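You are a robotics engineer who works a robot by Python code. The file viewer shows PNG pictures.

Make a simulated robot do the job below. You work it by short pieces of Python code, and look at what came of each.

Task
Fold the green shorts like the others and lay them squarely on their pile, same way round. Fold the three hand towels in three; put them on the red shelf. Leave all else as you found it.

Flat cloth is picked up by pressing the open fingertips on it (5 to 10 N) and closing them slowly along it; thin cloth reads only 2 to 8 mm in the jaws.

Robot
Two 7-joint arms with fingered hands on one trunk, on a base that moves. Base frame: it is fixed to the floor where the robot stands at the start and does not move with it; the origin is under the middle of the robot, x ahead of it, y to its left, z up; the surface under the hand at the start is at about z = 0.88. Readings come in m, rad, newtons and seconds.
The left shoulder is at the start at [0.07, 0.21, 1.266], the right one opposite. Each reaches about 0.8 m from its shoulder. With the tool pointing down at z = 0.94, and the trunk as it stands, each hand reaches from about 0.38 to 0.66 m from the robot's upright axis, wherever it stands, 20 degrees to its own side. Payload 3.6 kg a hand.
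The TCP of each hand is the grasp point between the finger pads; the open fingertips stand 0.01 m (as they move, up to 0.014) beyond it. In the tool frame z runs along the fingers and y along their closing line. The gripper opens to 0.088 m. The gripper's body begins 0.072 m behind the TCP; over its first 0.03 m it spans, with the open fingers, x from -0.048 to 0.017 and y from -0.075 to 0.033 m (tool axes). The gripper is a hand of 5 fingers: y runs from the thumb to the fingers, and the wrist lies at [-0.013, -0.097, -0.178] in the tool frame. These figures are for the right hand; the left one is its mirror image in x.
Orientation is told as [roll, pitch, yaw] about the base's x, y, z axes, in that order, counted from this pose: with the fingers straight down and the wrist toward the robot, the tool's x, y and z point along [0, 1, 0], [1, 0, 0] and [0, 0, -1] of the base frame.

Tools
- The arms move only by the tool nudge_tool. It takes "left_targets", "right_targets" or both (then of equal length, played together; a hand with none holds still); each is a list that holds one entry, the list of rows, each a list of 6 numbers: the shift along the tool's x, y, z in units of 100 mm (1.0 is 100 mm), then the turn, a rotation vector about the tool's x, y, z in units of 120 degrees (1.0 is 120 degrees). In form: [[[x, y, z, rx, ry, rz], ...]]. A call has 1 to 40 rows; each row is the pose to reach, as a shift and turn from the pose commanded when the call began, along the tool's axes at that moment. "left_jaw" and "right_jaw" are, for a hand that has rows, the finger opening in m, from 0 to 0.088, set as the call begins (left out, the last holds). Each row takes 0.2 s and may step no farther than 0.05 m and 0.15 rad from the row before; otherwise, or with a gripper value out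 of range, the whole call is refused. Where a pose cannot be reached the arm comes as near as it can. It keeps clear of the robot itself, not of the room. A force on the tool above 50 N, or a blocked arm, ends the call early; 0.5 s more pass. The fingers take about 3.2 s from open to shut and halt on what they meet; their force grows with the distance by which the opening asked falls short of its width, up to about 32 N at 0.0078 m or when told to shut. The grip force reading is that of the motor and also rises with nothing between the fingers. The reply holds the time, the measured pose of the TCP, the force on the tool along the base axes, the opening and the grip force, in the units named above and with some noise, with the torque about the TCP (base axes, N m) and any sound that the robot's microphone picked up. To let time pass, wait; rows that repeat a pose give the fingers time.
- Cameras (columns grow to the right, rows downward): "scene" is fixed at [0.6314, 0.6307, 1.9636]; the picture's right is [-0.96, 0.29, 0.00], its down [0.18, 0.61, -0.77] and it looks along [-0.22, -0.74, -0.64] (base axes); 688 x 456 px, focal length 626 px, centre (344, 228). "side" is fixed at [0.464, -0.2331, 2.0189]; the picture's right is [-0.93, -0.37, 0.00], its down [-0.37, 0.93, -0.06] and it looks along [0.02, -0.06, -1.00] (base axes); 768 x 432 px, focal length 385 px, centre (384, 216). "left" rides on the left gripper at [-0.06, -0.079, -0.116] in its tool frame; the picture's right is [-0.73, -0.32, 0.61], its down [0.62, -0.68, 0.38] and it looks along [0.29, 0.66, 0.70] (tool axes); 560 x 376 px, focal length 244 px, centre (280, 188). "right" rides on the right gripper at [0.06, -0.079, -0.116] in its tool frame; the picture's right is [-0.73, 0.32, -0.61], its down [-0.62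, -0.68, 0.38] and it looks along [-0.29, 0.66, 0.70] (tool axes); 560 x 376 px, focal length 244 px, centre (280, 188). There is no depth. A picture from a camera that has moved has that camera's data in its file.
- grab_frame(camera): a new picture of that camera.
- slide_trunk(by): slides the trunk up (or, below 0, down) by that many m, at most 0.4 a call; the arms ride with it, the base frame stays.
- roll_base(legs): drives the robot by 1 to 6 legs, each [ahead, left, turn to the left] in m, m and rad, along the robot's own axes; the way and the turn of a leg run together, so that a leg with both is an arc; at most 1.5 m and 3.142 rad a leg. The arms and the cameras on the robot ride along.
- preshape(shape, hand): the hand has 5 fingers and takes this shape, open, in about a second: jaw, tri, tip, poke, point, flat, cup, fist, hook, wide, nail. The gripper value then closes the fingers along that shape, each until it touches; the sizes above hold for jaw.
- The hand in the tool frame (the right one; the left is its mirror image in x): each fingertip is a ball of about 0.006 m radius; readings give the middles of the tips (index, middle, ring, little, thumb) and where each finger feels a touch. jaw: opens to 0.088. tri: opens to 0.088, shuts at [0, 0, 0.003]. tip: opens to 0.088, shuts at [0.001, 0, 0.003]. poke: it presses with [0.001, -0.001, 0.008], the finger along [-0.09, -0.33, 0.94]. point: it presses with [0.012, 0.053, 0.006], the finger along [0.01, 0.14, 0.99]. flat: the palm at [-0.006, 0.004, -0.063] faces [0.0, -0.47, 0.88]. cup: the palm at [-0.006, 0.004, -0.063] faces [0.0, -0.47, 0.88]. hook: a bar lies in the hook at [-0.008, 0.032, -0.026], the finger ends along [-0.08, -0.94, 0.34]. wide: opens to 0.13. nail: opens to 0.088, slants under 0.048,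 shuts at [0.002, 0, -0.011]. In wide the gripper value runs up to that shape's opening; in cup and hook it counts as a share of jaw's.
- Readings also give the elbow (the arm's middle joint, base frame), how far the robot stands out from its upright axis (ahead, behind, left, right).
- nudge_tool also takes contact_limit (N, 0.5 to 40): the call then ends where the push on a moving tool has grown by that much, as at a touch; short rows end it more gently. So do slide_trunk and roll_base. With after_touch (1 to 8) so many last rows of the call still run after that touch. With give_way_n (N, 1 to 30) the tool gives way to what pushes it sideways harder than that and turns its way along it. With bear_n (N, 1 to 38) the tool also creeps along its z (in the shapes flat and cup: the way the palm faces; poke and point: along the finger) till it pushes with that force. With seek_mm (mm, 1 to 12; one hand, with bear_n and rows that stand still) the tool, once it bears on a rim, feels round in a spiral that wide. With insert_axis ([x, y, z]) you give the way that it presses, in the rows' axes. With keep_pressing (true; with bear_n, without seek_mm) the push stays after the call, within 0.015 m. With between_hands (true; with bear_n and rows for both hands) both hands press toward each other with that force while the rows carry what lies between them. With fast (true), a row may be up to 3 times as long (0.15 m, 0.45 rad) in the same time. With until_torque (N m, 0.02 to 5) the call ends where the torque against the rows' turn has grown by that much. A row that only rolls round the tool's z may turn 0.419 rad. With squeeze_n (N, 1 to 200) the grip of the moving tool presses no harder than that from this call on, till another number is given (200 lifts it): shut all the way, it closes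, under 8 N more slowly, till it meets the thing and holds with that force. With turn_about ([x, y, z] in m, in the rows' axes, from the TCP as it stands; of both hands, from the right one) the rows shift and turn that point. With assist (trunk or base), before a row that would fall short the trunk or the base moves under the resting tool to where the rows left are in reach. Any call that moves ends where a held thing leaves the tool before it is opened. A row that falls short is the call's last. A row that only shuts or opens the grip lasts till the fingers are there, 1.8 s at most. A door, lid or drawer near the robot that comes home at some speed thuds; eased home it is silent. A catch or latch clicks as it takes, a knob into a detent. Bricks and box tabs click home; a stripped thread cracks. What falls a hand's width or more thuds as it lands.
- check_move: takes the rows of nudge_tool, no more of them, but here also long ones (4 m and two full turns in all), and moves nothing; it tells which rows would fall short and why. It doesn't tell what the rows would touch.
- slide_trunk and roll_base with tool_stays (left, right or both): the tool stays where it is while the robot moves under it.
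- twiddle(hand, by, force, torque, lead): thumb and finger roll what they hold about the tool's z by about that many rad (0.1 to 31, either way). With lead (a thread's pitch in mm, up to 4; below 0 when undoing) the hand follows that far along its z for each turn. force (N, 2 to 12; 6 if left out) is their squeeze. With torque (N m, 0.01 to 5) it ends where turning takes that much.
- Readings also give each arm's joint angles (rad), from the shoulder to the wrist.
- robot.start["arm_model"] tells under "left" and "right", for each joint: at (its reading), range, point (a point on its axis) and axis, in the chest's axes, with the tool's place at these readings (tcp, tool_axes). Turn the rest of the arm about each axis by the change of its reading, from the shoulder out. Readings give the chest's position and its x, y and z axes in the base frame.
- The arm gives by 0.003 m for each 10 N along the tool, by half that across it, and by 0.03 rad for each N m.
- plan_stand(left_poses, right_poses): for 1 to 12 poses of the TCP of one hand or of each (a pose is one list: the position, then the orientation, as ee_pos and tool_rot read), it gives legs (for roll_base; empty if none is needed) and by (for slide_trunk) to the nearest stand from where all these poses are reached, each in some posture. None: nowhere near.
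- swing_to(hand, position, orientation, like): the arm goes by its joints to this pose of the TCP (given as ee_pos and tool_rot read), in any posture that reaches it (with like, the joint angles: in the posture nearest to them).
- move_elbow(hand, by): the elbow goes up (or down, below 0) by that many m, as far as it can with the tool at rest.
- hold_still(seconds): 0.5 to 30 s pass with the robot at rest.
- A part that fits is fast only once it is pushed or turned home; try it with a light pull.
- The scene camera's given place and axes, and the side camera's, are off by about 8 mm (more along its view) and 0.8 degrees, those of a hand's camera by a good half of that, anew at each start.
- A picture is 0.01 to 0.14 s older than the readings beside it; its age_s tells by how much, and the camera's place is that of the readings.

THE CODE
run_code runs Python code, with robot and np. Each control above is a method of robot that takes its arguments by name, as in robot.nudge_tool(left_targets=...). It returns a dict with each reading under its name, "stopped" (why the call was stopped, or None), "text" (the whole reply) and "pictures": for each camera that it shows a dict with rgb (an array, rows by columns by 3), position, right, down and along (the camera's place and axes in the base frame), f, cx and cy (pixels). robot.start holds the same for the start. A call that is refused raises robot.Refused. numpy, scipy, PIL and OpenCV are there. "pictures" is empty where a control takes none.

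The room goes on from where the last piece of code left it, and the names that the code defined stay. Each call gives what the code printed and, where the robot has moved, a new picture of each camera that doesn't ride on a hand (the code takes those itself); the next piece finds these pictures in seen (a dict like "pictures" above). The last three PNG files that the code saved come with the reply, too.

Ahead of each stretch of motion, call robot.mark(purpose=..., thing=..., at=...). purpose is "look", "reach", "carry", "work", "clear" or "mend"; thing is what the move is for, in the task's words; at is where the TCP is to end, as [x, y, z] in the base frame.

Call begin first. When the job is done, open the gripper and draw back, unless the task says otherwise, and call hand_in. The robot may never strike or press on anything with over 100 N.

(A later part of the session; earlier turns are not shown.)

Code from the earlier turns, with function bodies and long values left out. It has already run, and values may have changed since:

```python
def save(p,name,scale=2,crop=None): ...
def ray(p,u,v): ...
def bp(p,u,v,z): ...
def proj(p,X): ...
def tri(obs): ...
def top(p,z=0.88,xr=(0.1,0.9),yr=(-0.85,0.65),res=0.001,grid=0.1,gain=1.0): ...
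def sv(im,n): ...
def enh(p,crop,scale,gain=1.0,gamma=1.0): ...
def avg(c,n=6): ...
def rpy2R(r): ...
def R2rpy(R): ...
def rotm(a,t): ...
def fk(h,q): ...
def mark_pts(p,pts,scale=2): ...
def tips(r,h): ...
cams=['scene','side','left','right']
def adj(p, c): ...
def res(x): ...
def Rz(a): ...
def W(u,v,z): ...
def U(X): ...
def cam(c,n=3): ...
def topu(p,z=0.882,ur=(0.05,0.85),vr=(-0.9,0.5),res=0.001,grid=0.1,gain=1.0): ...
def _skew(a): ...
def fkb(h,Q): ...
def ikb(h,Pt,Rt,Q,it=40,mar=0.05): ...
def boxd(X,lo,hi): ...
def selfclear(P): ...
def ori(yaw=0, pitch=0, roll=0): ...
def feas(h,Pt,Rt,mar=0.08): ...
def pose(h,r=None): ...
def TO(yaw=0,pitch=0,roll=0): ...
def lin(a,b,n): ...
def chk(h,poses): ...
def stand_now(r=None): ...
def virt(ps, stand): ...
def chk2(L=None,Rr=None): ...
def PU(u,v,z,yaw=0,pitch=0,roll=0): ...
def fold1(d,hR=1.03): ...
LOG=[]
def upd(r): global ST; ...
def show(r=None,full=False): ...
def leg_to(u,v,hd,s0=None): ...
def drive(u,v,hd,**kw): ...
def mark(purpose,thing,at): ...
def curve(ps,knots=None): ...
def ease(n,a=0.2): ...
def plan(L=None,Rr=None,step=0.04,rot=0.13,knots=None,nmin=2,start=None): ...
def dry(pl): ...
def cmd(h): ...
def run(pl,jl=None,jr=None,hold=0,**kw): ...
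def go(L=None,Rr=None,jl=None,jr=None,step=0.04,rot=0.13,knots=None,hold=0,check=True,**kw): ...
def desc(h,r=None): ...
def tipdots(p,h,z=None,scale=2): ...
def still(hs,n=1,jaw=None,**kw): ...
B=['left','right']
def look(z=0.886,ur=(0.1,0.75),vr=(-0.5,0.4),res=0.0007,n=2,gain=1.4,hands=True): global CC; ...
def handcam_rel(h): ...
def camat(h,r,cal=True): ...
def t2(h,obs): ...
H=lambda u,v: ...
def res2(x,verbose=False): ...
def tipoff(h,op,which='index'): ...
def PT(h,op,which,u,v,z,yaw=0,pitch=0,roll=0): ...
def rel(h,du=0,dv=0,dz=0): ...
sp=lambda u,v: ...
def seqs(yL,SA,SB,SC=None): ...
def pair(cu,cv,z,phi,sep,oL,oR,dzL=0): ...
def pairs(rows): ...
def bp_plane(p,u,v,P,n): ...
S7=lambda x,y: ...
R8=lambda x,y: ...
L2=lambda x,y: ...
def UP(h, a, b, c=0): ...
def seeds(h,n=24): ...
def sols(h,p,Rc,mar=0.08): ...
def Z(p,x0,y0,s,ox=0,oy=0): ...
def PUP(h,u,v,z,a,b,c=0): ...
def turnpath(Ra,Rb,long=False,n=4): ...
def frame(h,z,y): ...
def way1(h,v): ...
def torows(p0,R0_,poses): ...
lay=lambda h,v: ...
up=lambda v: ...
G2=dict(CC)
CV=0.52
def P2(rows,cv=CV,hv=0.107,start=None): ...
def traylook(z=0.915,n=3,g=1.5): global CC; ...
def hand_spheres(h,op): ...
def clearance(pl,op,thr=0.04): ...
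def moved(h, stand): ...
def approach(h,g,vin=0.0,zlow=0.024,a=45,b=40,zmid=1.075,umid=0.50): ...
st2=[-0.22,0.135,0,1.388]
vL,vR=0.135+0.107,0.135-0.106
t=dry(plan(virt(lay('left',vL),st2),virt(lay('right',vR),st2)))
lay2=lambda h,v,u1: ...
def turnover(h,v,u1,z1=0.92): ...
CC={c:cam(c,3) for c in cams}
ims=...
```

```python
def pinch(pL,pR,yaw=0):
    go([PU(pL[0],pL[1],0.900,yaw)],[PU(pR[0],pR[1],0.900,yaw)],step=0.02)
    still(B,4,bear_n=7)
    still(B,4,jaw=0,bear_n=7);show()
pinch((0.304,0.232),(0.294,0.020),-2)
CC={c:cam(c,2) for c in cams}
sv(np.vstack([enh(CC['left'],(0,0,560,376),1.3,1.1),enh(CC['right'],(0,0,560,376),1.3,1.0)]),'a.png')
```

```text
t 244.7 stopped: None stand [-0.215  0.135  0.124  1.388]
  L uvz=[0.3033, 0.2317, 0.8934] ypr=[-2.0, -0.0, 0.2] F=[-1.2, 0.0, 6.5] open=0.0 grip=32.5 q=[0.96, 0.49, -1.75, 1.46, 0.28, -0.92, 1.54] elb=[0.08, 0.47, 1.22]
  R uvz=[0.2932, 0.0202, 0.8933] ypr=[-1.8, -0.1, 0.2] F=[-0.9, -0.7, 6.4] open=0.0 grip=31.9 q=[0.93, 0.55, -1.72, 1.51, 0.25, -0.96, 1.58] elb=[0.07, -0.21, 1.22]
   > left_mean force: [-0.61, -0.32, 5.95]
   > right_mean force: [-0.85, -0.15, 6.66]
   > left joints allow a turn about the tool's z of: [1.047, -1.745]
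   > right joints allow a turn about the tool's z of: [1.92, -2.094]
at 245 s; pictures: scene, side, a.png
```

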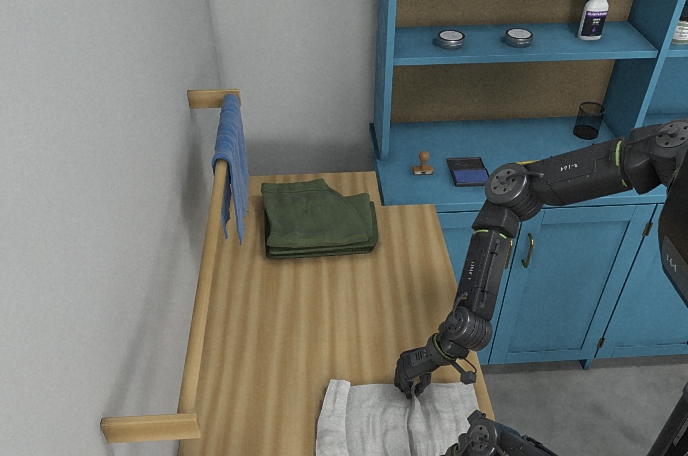

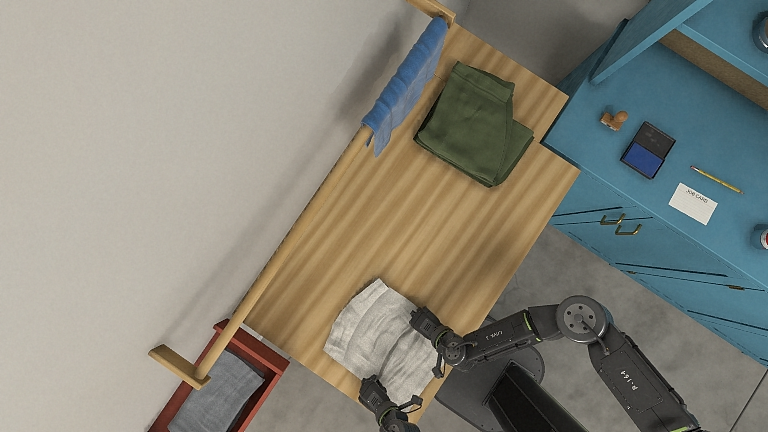

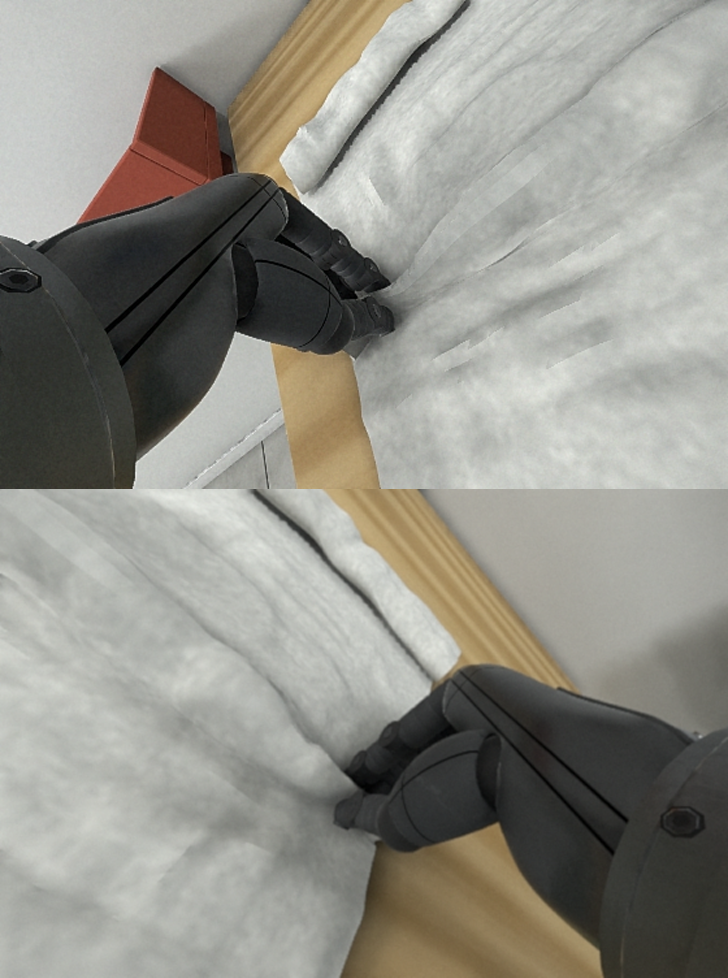

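```python
mark('work','white hand towel',(0.32,0.135,1.285))
def lift(cv0,cv,hv=0.107):
    s=stand_now()
    f=lambda h,sg:[rel(h,0.004,0,0.055),PU(s[0]+0.533,(cv0+cv)/2+sg*hv,1.12,0,13),PU(s[0]+0.538,cv+sg*hv,1.285,0,28)]
    go(f('left',1),f('right',-1),step=0.035);show()
lift(0.126,0.135)
CC={c:cam(c,2) for c in cams}
sv(enh(CC['scene'],(320,180,600,456),3,1.1),'c.png')
sv(np.vstack([enh(CC['left'],(0,0,560,376),1.3,1.1),enh(CC['right'],(0,0,560,376),1.3,1.0)]),'a.png')
```

```text
t 247.8 stopped: None stand [-0.215  0.135  0.124  1.388]
  L uvz=[0.3226, 0.2435, 1.2819] ypr=[0.0, 28.1, -0.4] F=[0.2, 0.5, -0.3] open=0.0 grip=32.1 q=[1.75, 0.78, -1.74, 2.25, 0.49, -1.41, 1.63] elb=[0.09, 0.54, 1.42]
  R uvz=[0.3234, 0.0289, 1.2821] ypr=[-0.2, 28.1, -0.3] F=[-0.1, 0.8, -0.4] open=0.0 grip=32.3 q=[1.78, 0.76, -1.78, 2.24, 0.5, -1.42, 1.65] elb=[0.09, -0.27, 1.43]
   > left joints allow a turn about the tool's z of: [1.047, 0.0]
   > right joints allow a turn about the tool's z of: [0.0, -1.047]
at 248 s; pictures: scene, side, c.png, a.png
```

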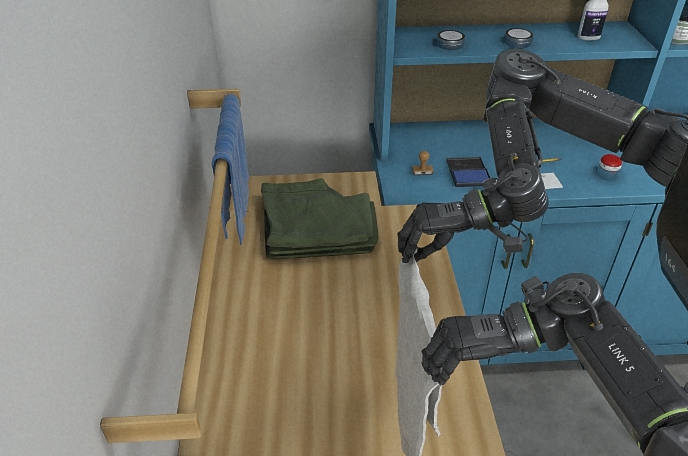

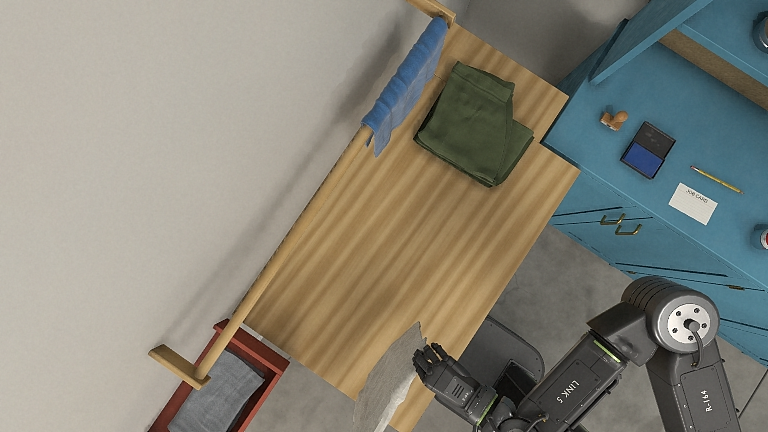

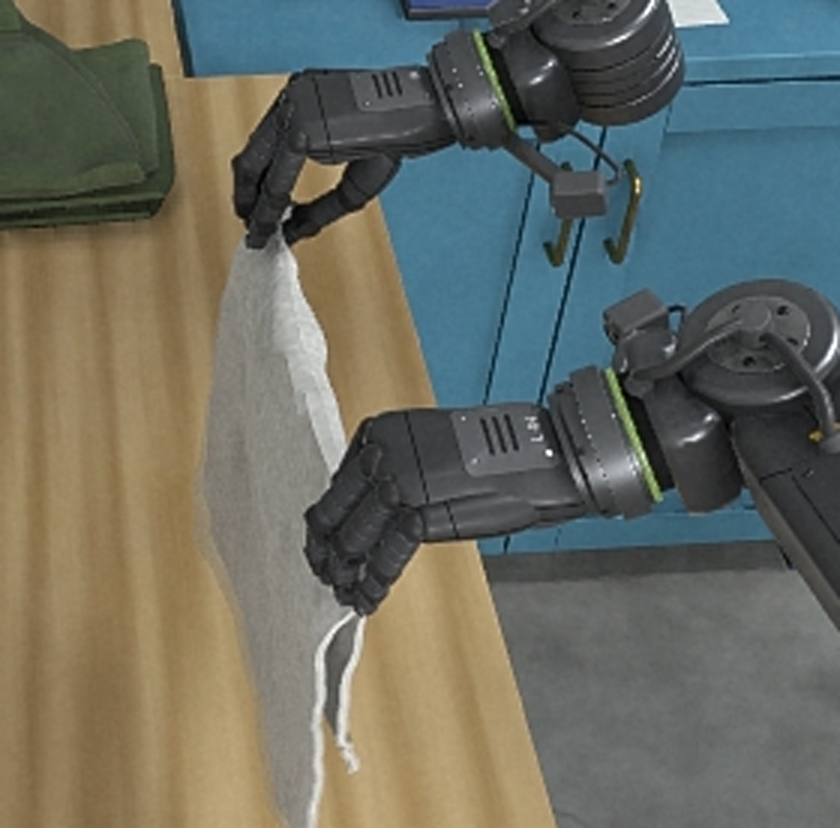

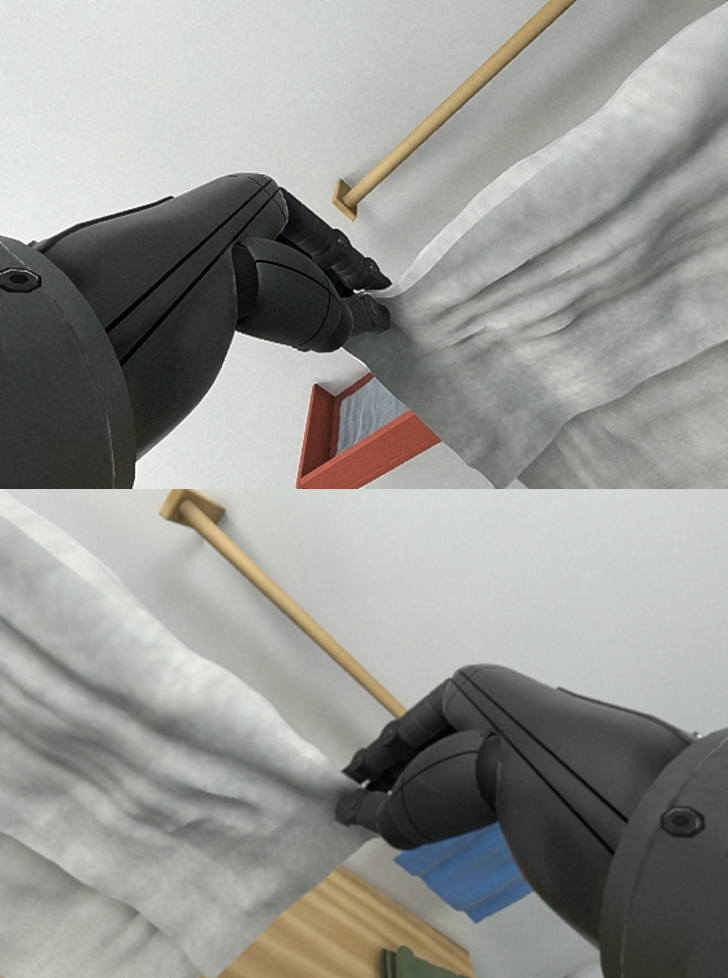

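```python
CC={c:cam(c,3) for c in cams};G4=dict(CC)
sv(enh(CC['side'],(335,305,455,432),7,1.6),'a.png')
sc3=Z(CC['scene'],320,180,3)
print('A L',[U(bp_plane(*sc3(354,771),W(0,vv,0),W(0,1,0))).round(3) for vv in (0.263,0.27)])
for z in (0.995,1.06):
    X=np.array([W(0.33,v,z) for v in (0.0,0.135,0.27)]);print(z,proj(CC['side'],X).round(1),proj(CC['scene'],X).round(1))
sv(enh(CC['scene'],(370,330,470,456),6,1.5),'b.png')
```

```text
A L [array([0.309, 0.263, 1.131]), array([0.311, 0.27 , 1.142])]
0.995 [[415.4 314.2]
 [386.8 357.7]
 [357.9 401.7]] [[395.9 353.9]
 [405.7 414.3]
 [417.3 486.8]]
1.06 [[417.2 319.4]
 [386.7 366. ]
 [355.7 413.1]] [[397.7 332.1]
 [408.  392.8]
 [420.4 466.2]]
at 251 s; pictures: a.png, b.png
```

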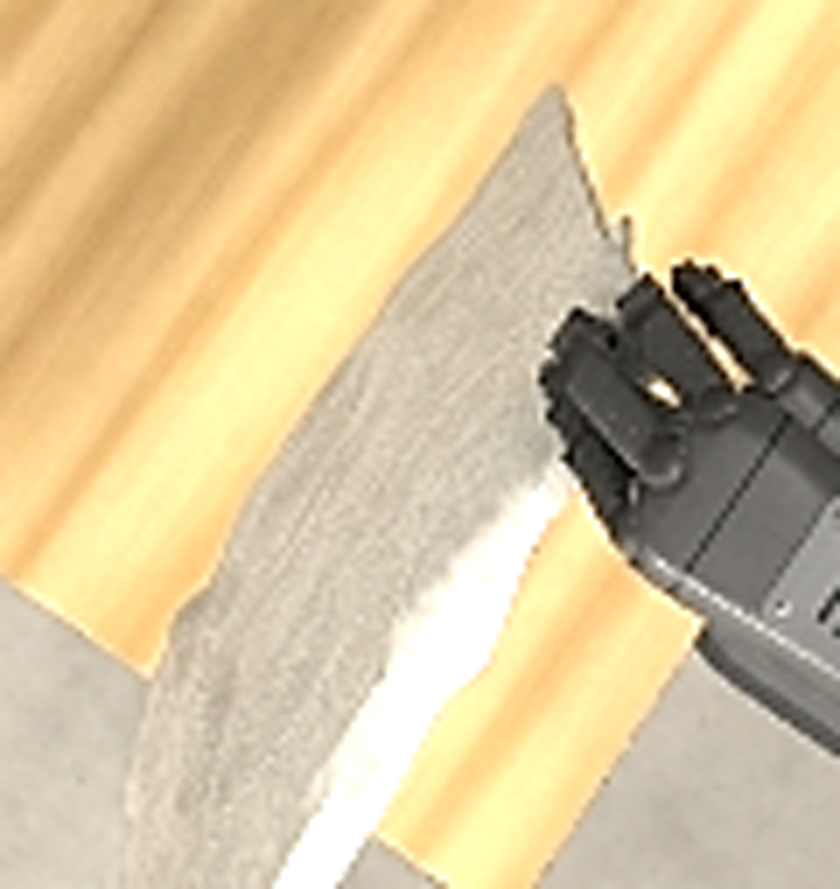

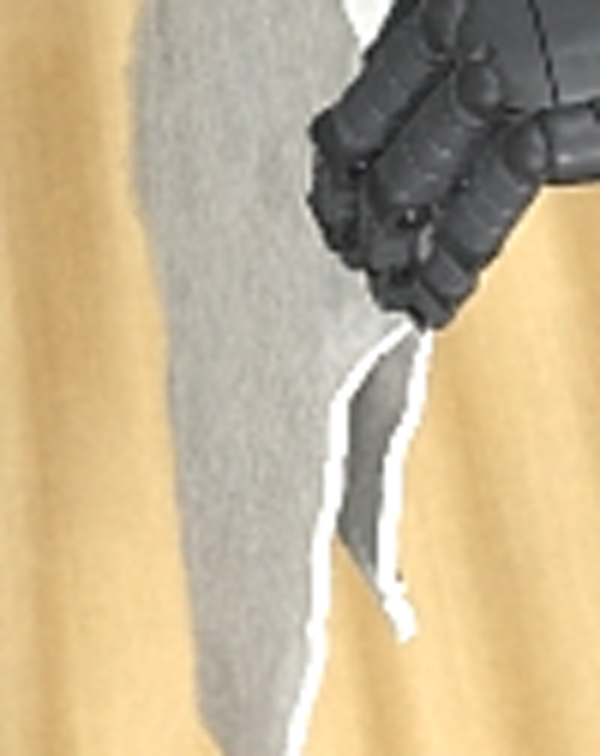

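```python
mark('carry','white hand towel',(0.58,CV,1.282))
drive(0.04,CV,0);show()
CC['side']=cam('side',4)
sv(topu(CC['side'],0.997,gain=1.3,ur=(0.48,0.8),vr=(0.28,0.75),res=0.0005,grid=0.05),'b.png')
```

```text
t 254.9 stopped: None stand [0.037 0.525 0.124 1.388]
  L uvz=[0.5784, 0.6317, 1.282] ypr=[-0.1, 28.2, -0.2] F=[0.3, 0.3, 0.5] open=0.0 grip=31.6 q=[1.75, 0.78, -1.74, 2.25, 0.49, -1.41, 1.63] elb=[0.34, 0.93, 1.42]
  R uvz=[0.5792, 0.4168, 1.2824] ypr=[-0.2, 28.1, -0.2] F=[-0.0, 0.5, -0.4] open=0.0 grip=32.0 q=[1.78, 0.76, -1.78, 2.24, 0.5, -1.42, 1.65] elb=[0.35, 0.12, 1.43]
at 255 s; pictures: scene, side, b.png
```

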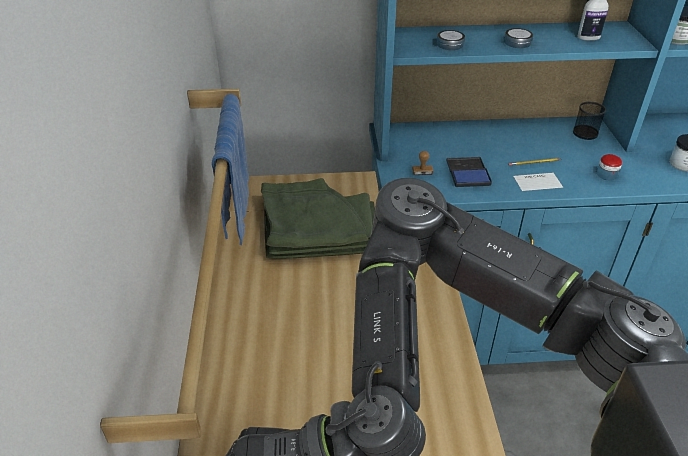

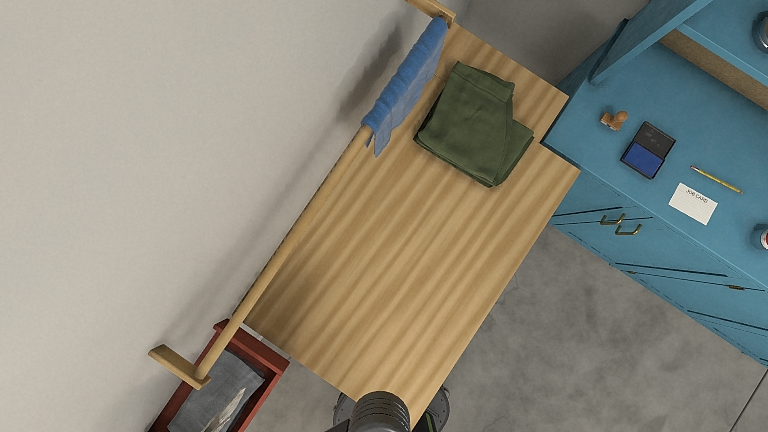

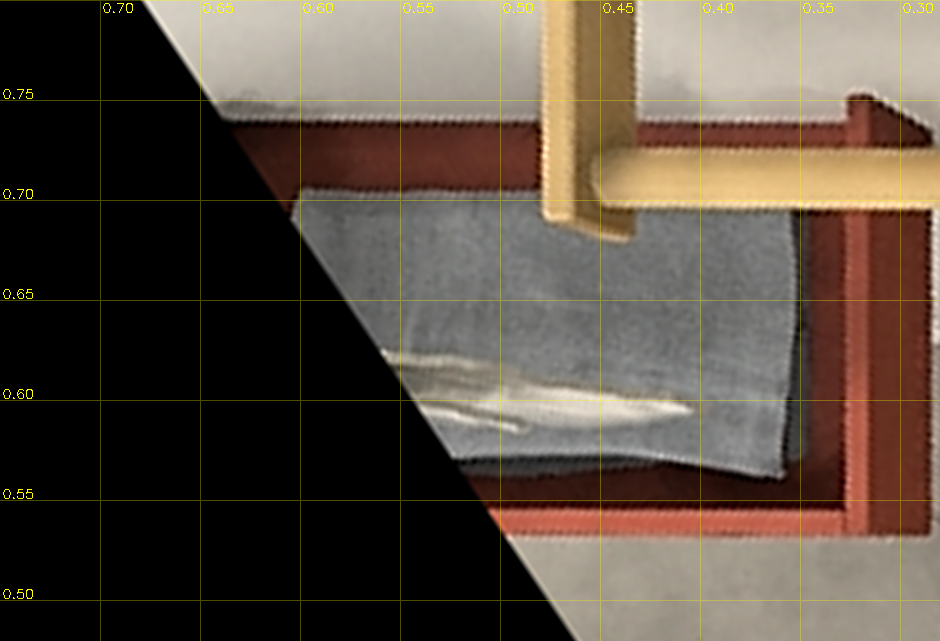

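```python
s2=cam('side',6);sv(enh(s2,(195,370,275,432),12,1.5),'a.png')
CC={c:cam(c,3) for c in ['left','right']}
sv(np.vstack([enh(CC['left'],(280,180,560,376),3.5,1.1),enh(CC['right'],(0,180,280,376),3.5,1.0)]),'b.png')
sv(np.vstack([enh(G2['left'],(280,180,560,376),3.5,1.3),enh(G2['right'],(0,180,280,376),3.5,1.2)]),'c.png')
```

```text
at 258 s; pictures: a.png, b.png, c.png
```

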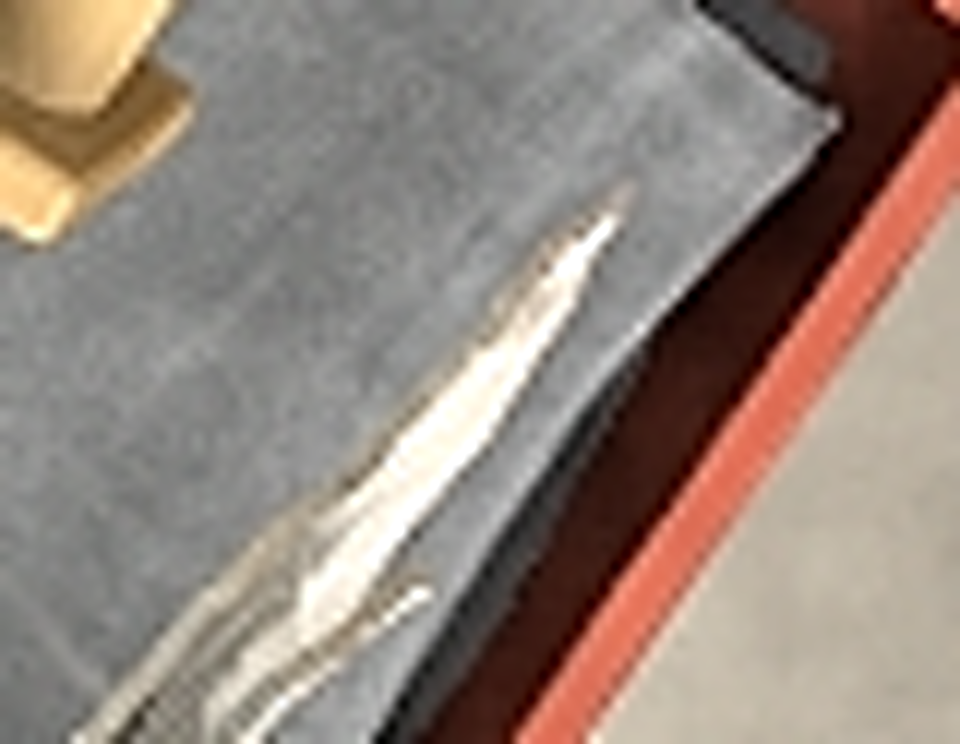

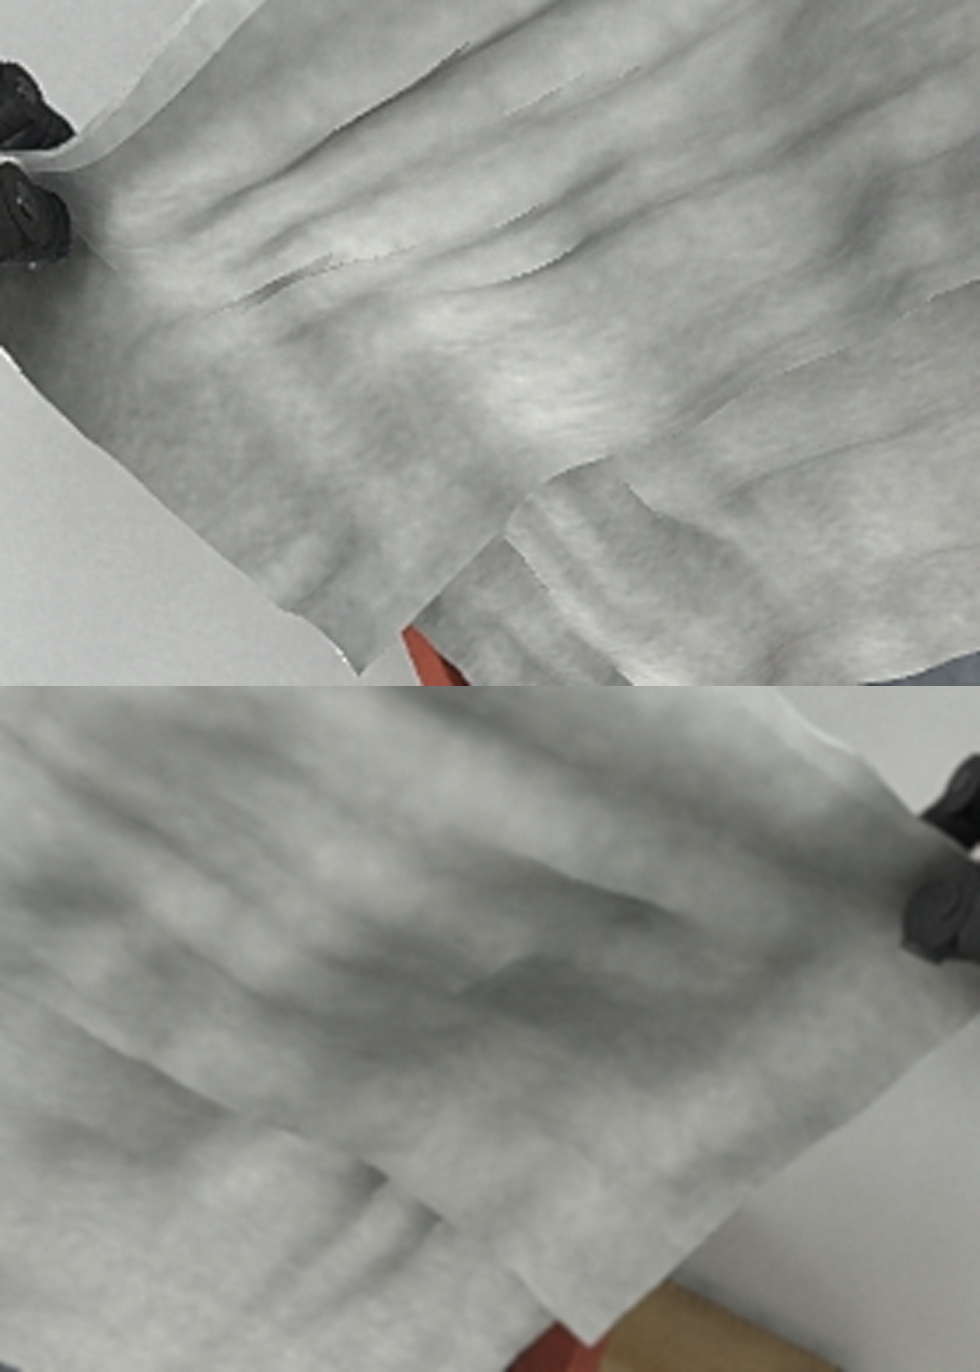

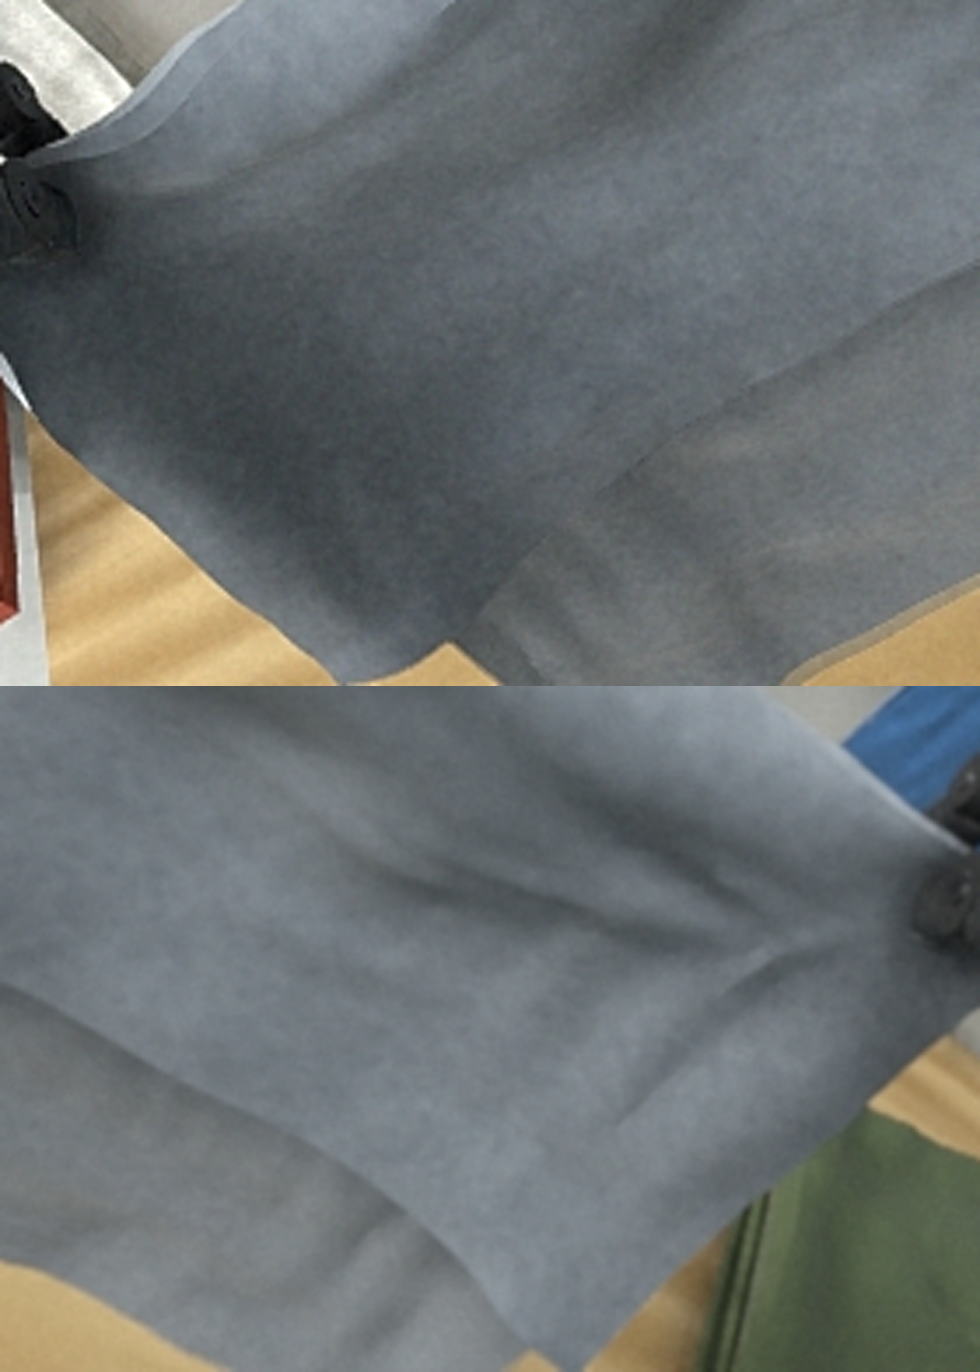

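```python
s12=Z(s2,195,370,12);r35=Z(CC['right'],0,180,3.5,0,686);l35=Z(CC['left'],280,180,3.5)
X,e=tri([s12(432,590),r35(592,1345)]);print('A right',U(X).round(3),np.round(e,4))
# the earlier side view, carried along with the hand
i4=[i for i,r in enumerate(LOG) if abs(r['clock']-247.8)<0.2][-1]
p4,R4=pose('right',LOG[i4]);p5,R5=pose('right')
q=dict(G4['side']);q['position']=q['position']+(p5-p4)
s7=Z(q,335,305,7)
X,e=tri([s12(632,185),s7(556,85)]);print('B right',U(X).round(3),np.round(e,4))
X,e=tri([s12(432,590),s7(627,217)]);print('A right',U(X).round(3),np.round(e,4))
print([U(bp_plane(*l35(900,675),W(uu,0,0),W(1,0,0))).round(3) for uu in (0.595,0.605)])
```

```text
A right [0.567 0.399 1.146] [0.0018 0.0018]
B right [0.59  0.392 1.007] [0.0029 0.0029]
A right [0.569 0.398 1.149] [0.0008 0.0008]
[array([0.595, 0.573, 0.989]), array([0.605, 0.573, 0.964])]
at 258 s; pictures: none, as the robot has not moved
```

```python
mark('work','white hand towel',(0.726,0.518,1.076))
ph1=[(0.558,1.24,27),(0.561,1.211,28),(0.593,1.188,31),(0.66,1.133,37),(0.726,1.076,42)]
Lw,Rw=P2(ph1,cv=0.518);go(Lw,Rw,step=0.02);show()
CC['side']=cam('side',4)
sv(topu(CC['side'],0.928,gain=1.3,ur=(0.48,0.8),vr=(0.3,0.77),res=0.0005,grid=0.05),'b.png')
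```

```text
t 262.0 stopped: None stand [0.037 0.525 0.124 1.388]
  L uvz=[0.7262, 0.625, 1.0756] ypr=[-0.2, 41.9, 0.1] F=[-0.2, 0.4, 0.0] open=0.0 grip=31.4 q=[1.38, 0.4, -2.1, 1.39, -0.24, -1.05, 2.18] elb=[0.39, 0.83, 1.32]
  R uvz=[0.727, 0.4111, 1.0757] ypr=[0.1, 41.8, -0.4] F=[-0.4, 0.4, -0.7] open=0.0 grip=31.5 q=[1.36, 0.43, -2.06, 1.4, -0.25, -1.03, 2.15] elb=[0.39, 0.21, 1.31]
   > left joints allow a turn about the tool's z of: [1.222, -1.396]
   > right joints allow a turn about the tool's z of: [1.396, -1.222]
at 262 s; pictures: scene, side, b.png
```

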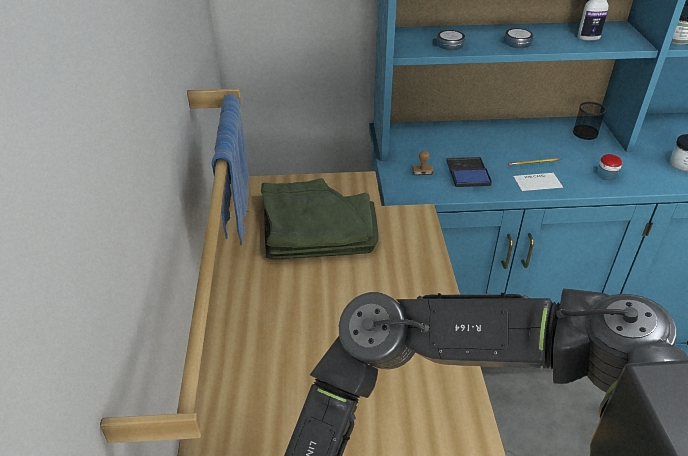

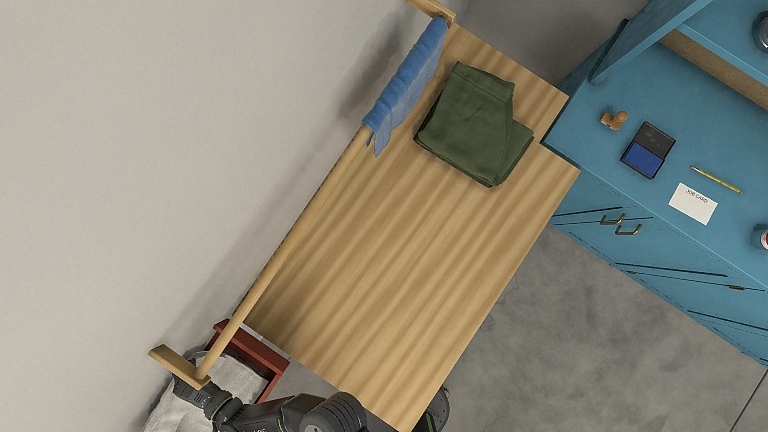

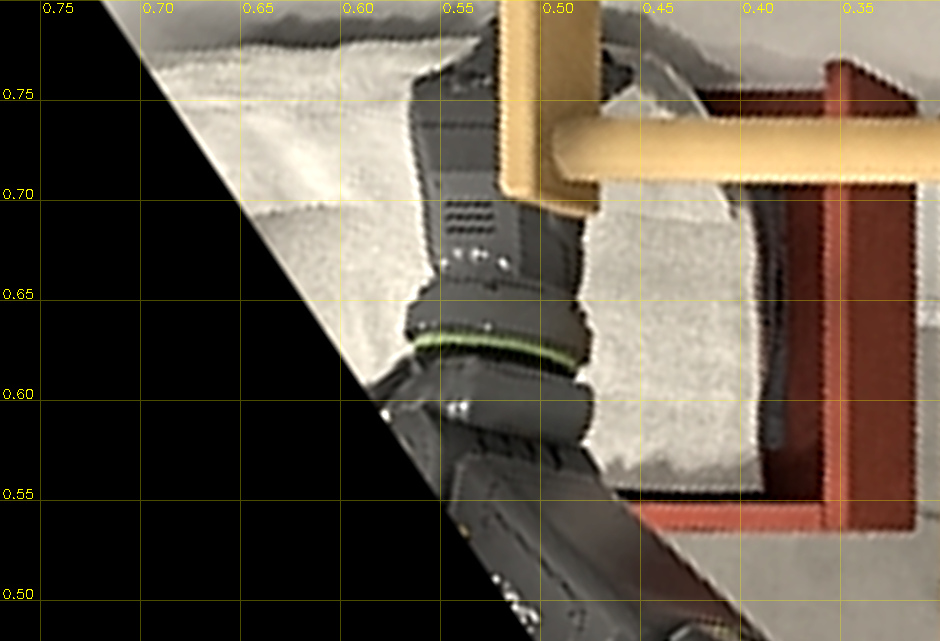

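```python
Lw,Rw=P2([(0.731,1.112,43)],cv=0.518);go(Lw,Rw,step=0.015);show()
CC['side']=cam('side',4)
sv(topu(CC['side'],0.928,gain=1.3,ur=(0.48,0.8),vr=(0.3,0.77),res=0.0005,grid=0.05),'b.png')
```

```text
t 263.3 stopped: None stand [0.037 0.525 0.124 1.388]
  L uvz=[0.7312, 0.6251, 1.112] ypr=[0.2, 43.0, 0.0] F=[-0.4, 1.2, -0.8] open=0.0 grip=32.1 q=[1.45, 0.43, -2.09, 1.46, -0.18, -1.07, 2.14] elb=[0.39, 0.84, 1.34]
  R uvz=[0.7307, 0.4111, 1.1123] ypr=[-0.3, 43.2, 0.6] F=[-0.8, 0.7, -1.4] open=0.0 grip=32.2 q=[1.42, 0.48, -2.04, 1.47, -0.23, -1.04, 2.11] elb=[0.39, 0.2, 1.33]
   > left joints allow a turn about the tool's z of: [5.934, -1.396]
   > right joints allow a turn about the tool's z of: [1.396, -5.76]
at 264 s; pictures: scene, side, b.png
```

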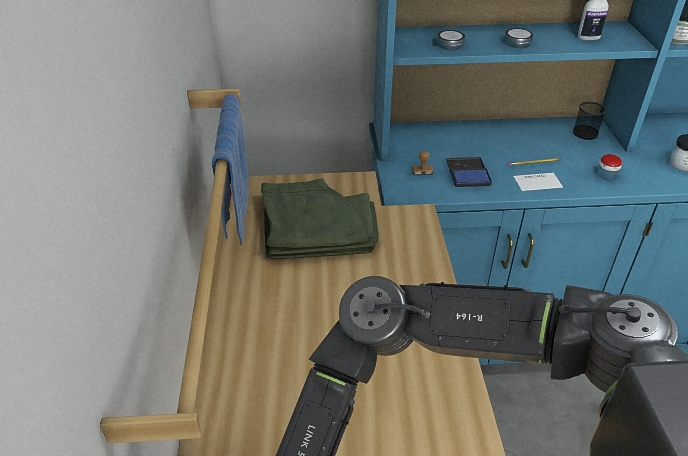

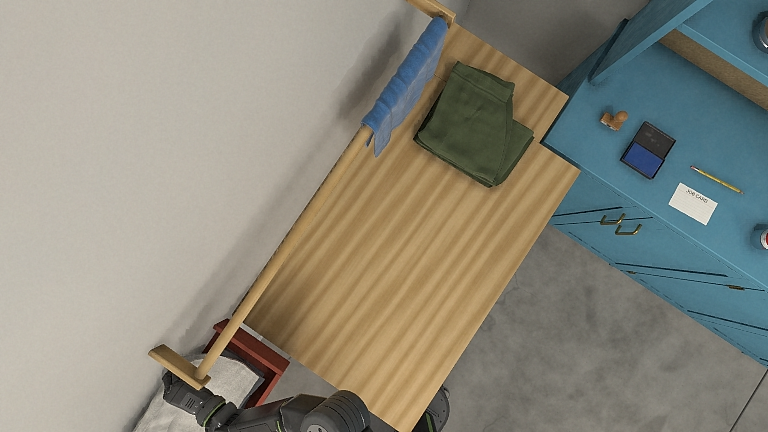

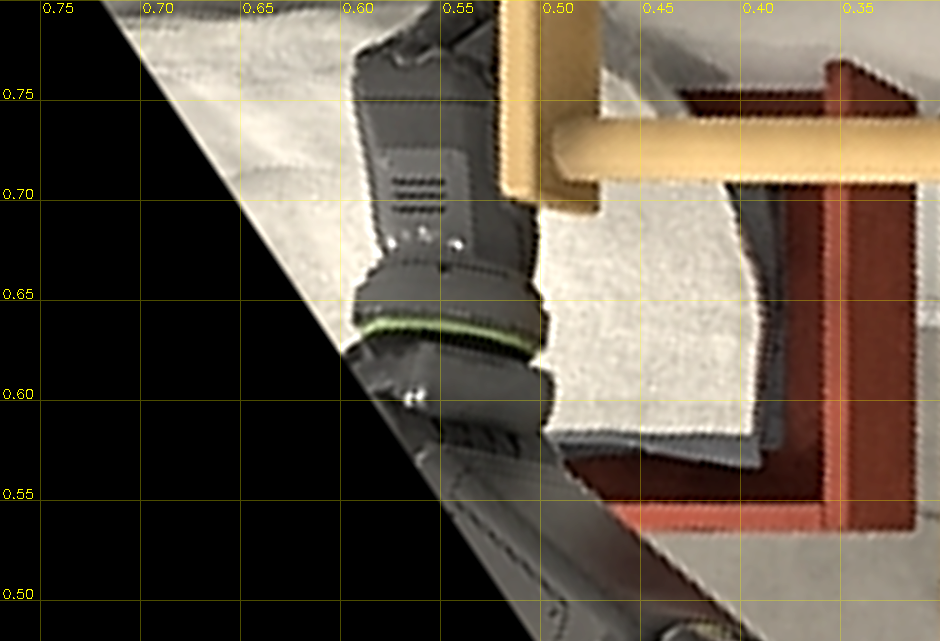

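```python
mark('work','white hand towel',(0.603,0.518,0.961))
ph2=[(0.731,1.08,42),(0.729,1.064,42),(0.716,1.049,38),(0.684,1.024,30),(0.647,0.997,20),(0.614,0.972,11),(0.603,0.961,7)]
Lw,Rw=P2(ph2,cv=0.518);go(Lw,Rw,step=0.018,rot=0.1);show()
traylook(0.935,g=1.2)
```

```text
t 267.3 stopped: None stand [0.037 0.525 0.124 1.388]
  L uvz=[0.6034, 0.6249, 0.9608] ypr=[0.0, 7.1, -0.1] F=[0.8, -0.1, 0.8] open=0.0 grip=31.9 q=[1.37, 0.44, -2.18, 1.56, 0.34, -0.91, 1.92] elb=[0.39, 0.84, 1.32]
  R uvz=[0.6032, 0.4107, 0.9608] ypr=[0.2, 7.1, -0.0] F=[0.3, 0.2, 0.3] open=0.0 grip=31.8 q=[1.35, 0.48, -2.14, 1.57, 0.33, -0.9, 1.88] elb=[0.38, 0.19, 1.31]
   > left joints allow a turn about the tool's z of: [2.269, -1.92]
   > right joints allow a turn about the tool's z of: [1.92, -2.269]
at 267 s; pictures: scene, side, a.png, b.png
```

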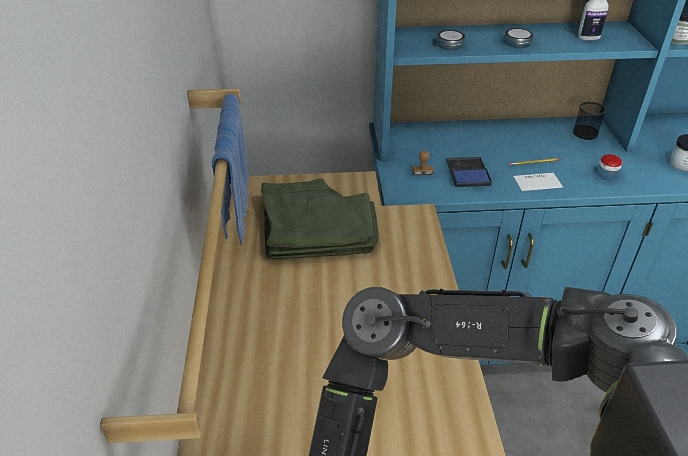

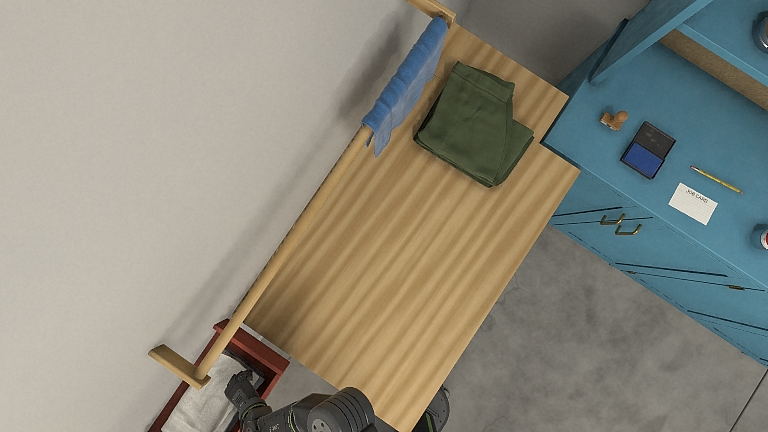

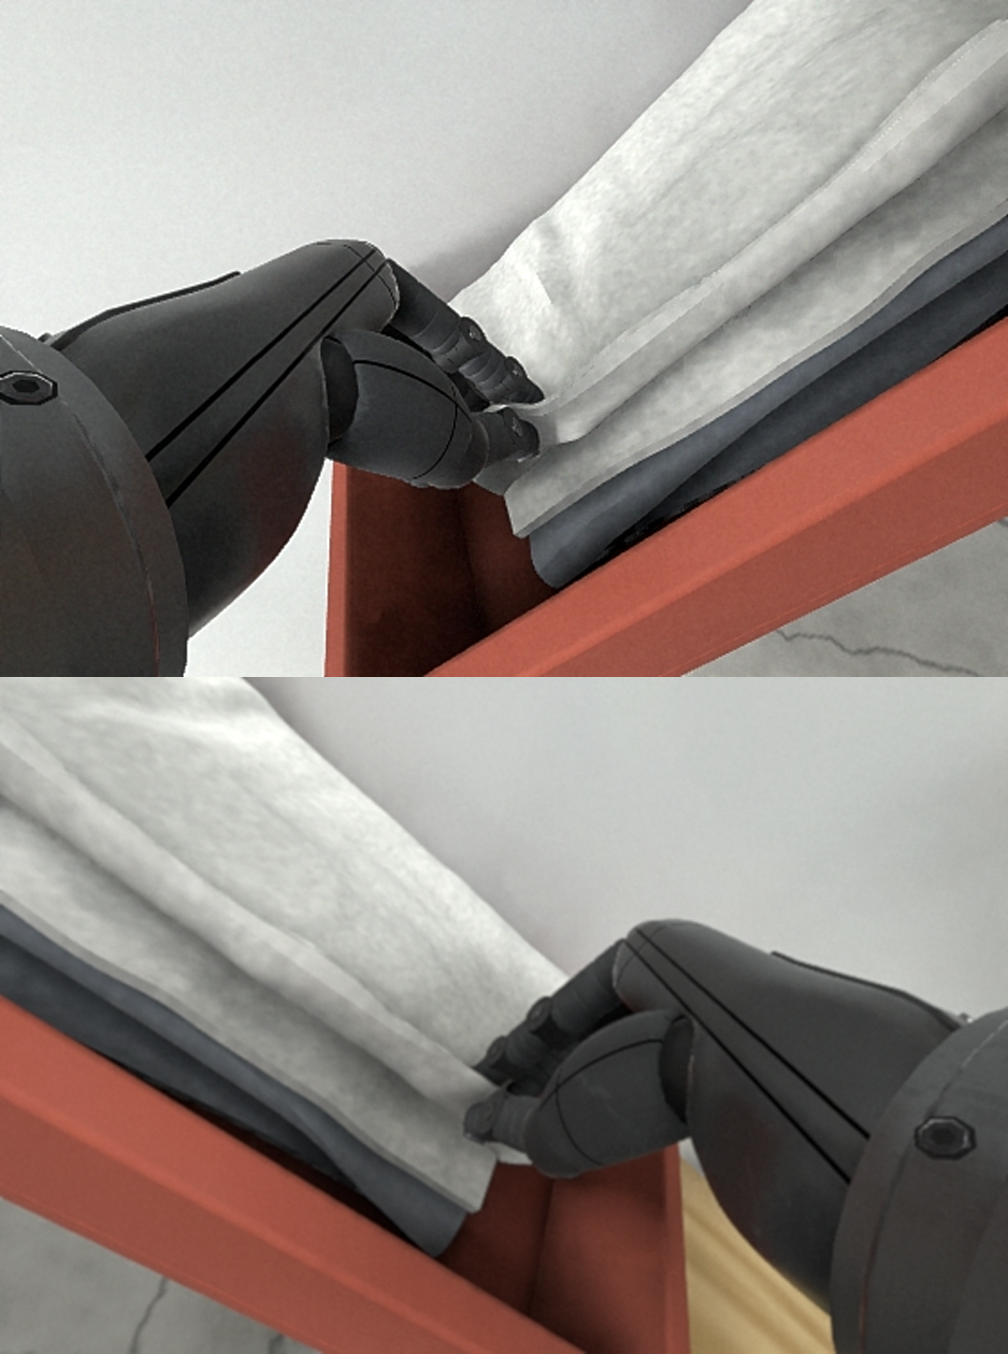

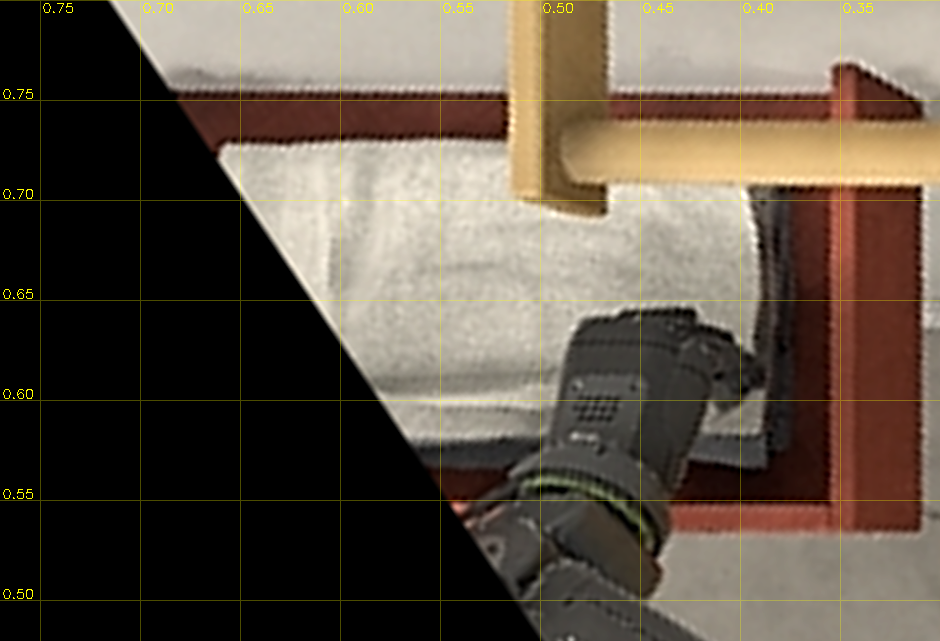

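```python
mark('clear','white hand towel',(0.56,0.518,1.05))
Lw,Rw=P2([(0.599,0.961,14)],cv=0.518);go(Lw,Rw,jl=0.024,jr=0.024,step=0.01,rot=0.07,hold=3)
Lw,Rw=P2([(0.597,0.995,12),(0.565,1.05,8)],cv=0.518);go(Lw,Rw,jl=0.055,jr=0.055,step=0.03);show()
traylook(0.938,g=1.2)
```

```text
t 270.1 stopped: None stand [0.037 0.525 0.124 1.388]
  L uvz=[0.5642, 0.6244, 1.0501] ypr=[0.0, 8.1, 0.0] F=[0.3, 0.3, -0.1] open=0.055 grip=0.1 q=[1.57, 0.56, -2.17, 1.94, 0.43, -1.11, 1.91] elb=[0.38, 0.88, 1.37]
  R uvz=[0.5654, 0.4111, 1.05] ypr=[-0.2, 7.9, 0.1] F=[0.1, 0.0, -0.1] open=0.0536 grip=0.1 q=[1.54, 0.61, -2.13, 1.94, 0.42, -1.1, 1.86] elb=[0.37, 0.16, 1.37]
   > left joints allow a turn about the tool's z of: [6.283, -1.745]
   > right joints allow a turn about the tool's z of: [1.92, -1.047]
at 270 s; pictures: scene, side, a.png, b.png
```

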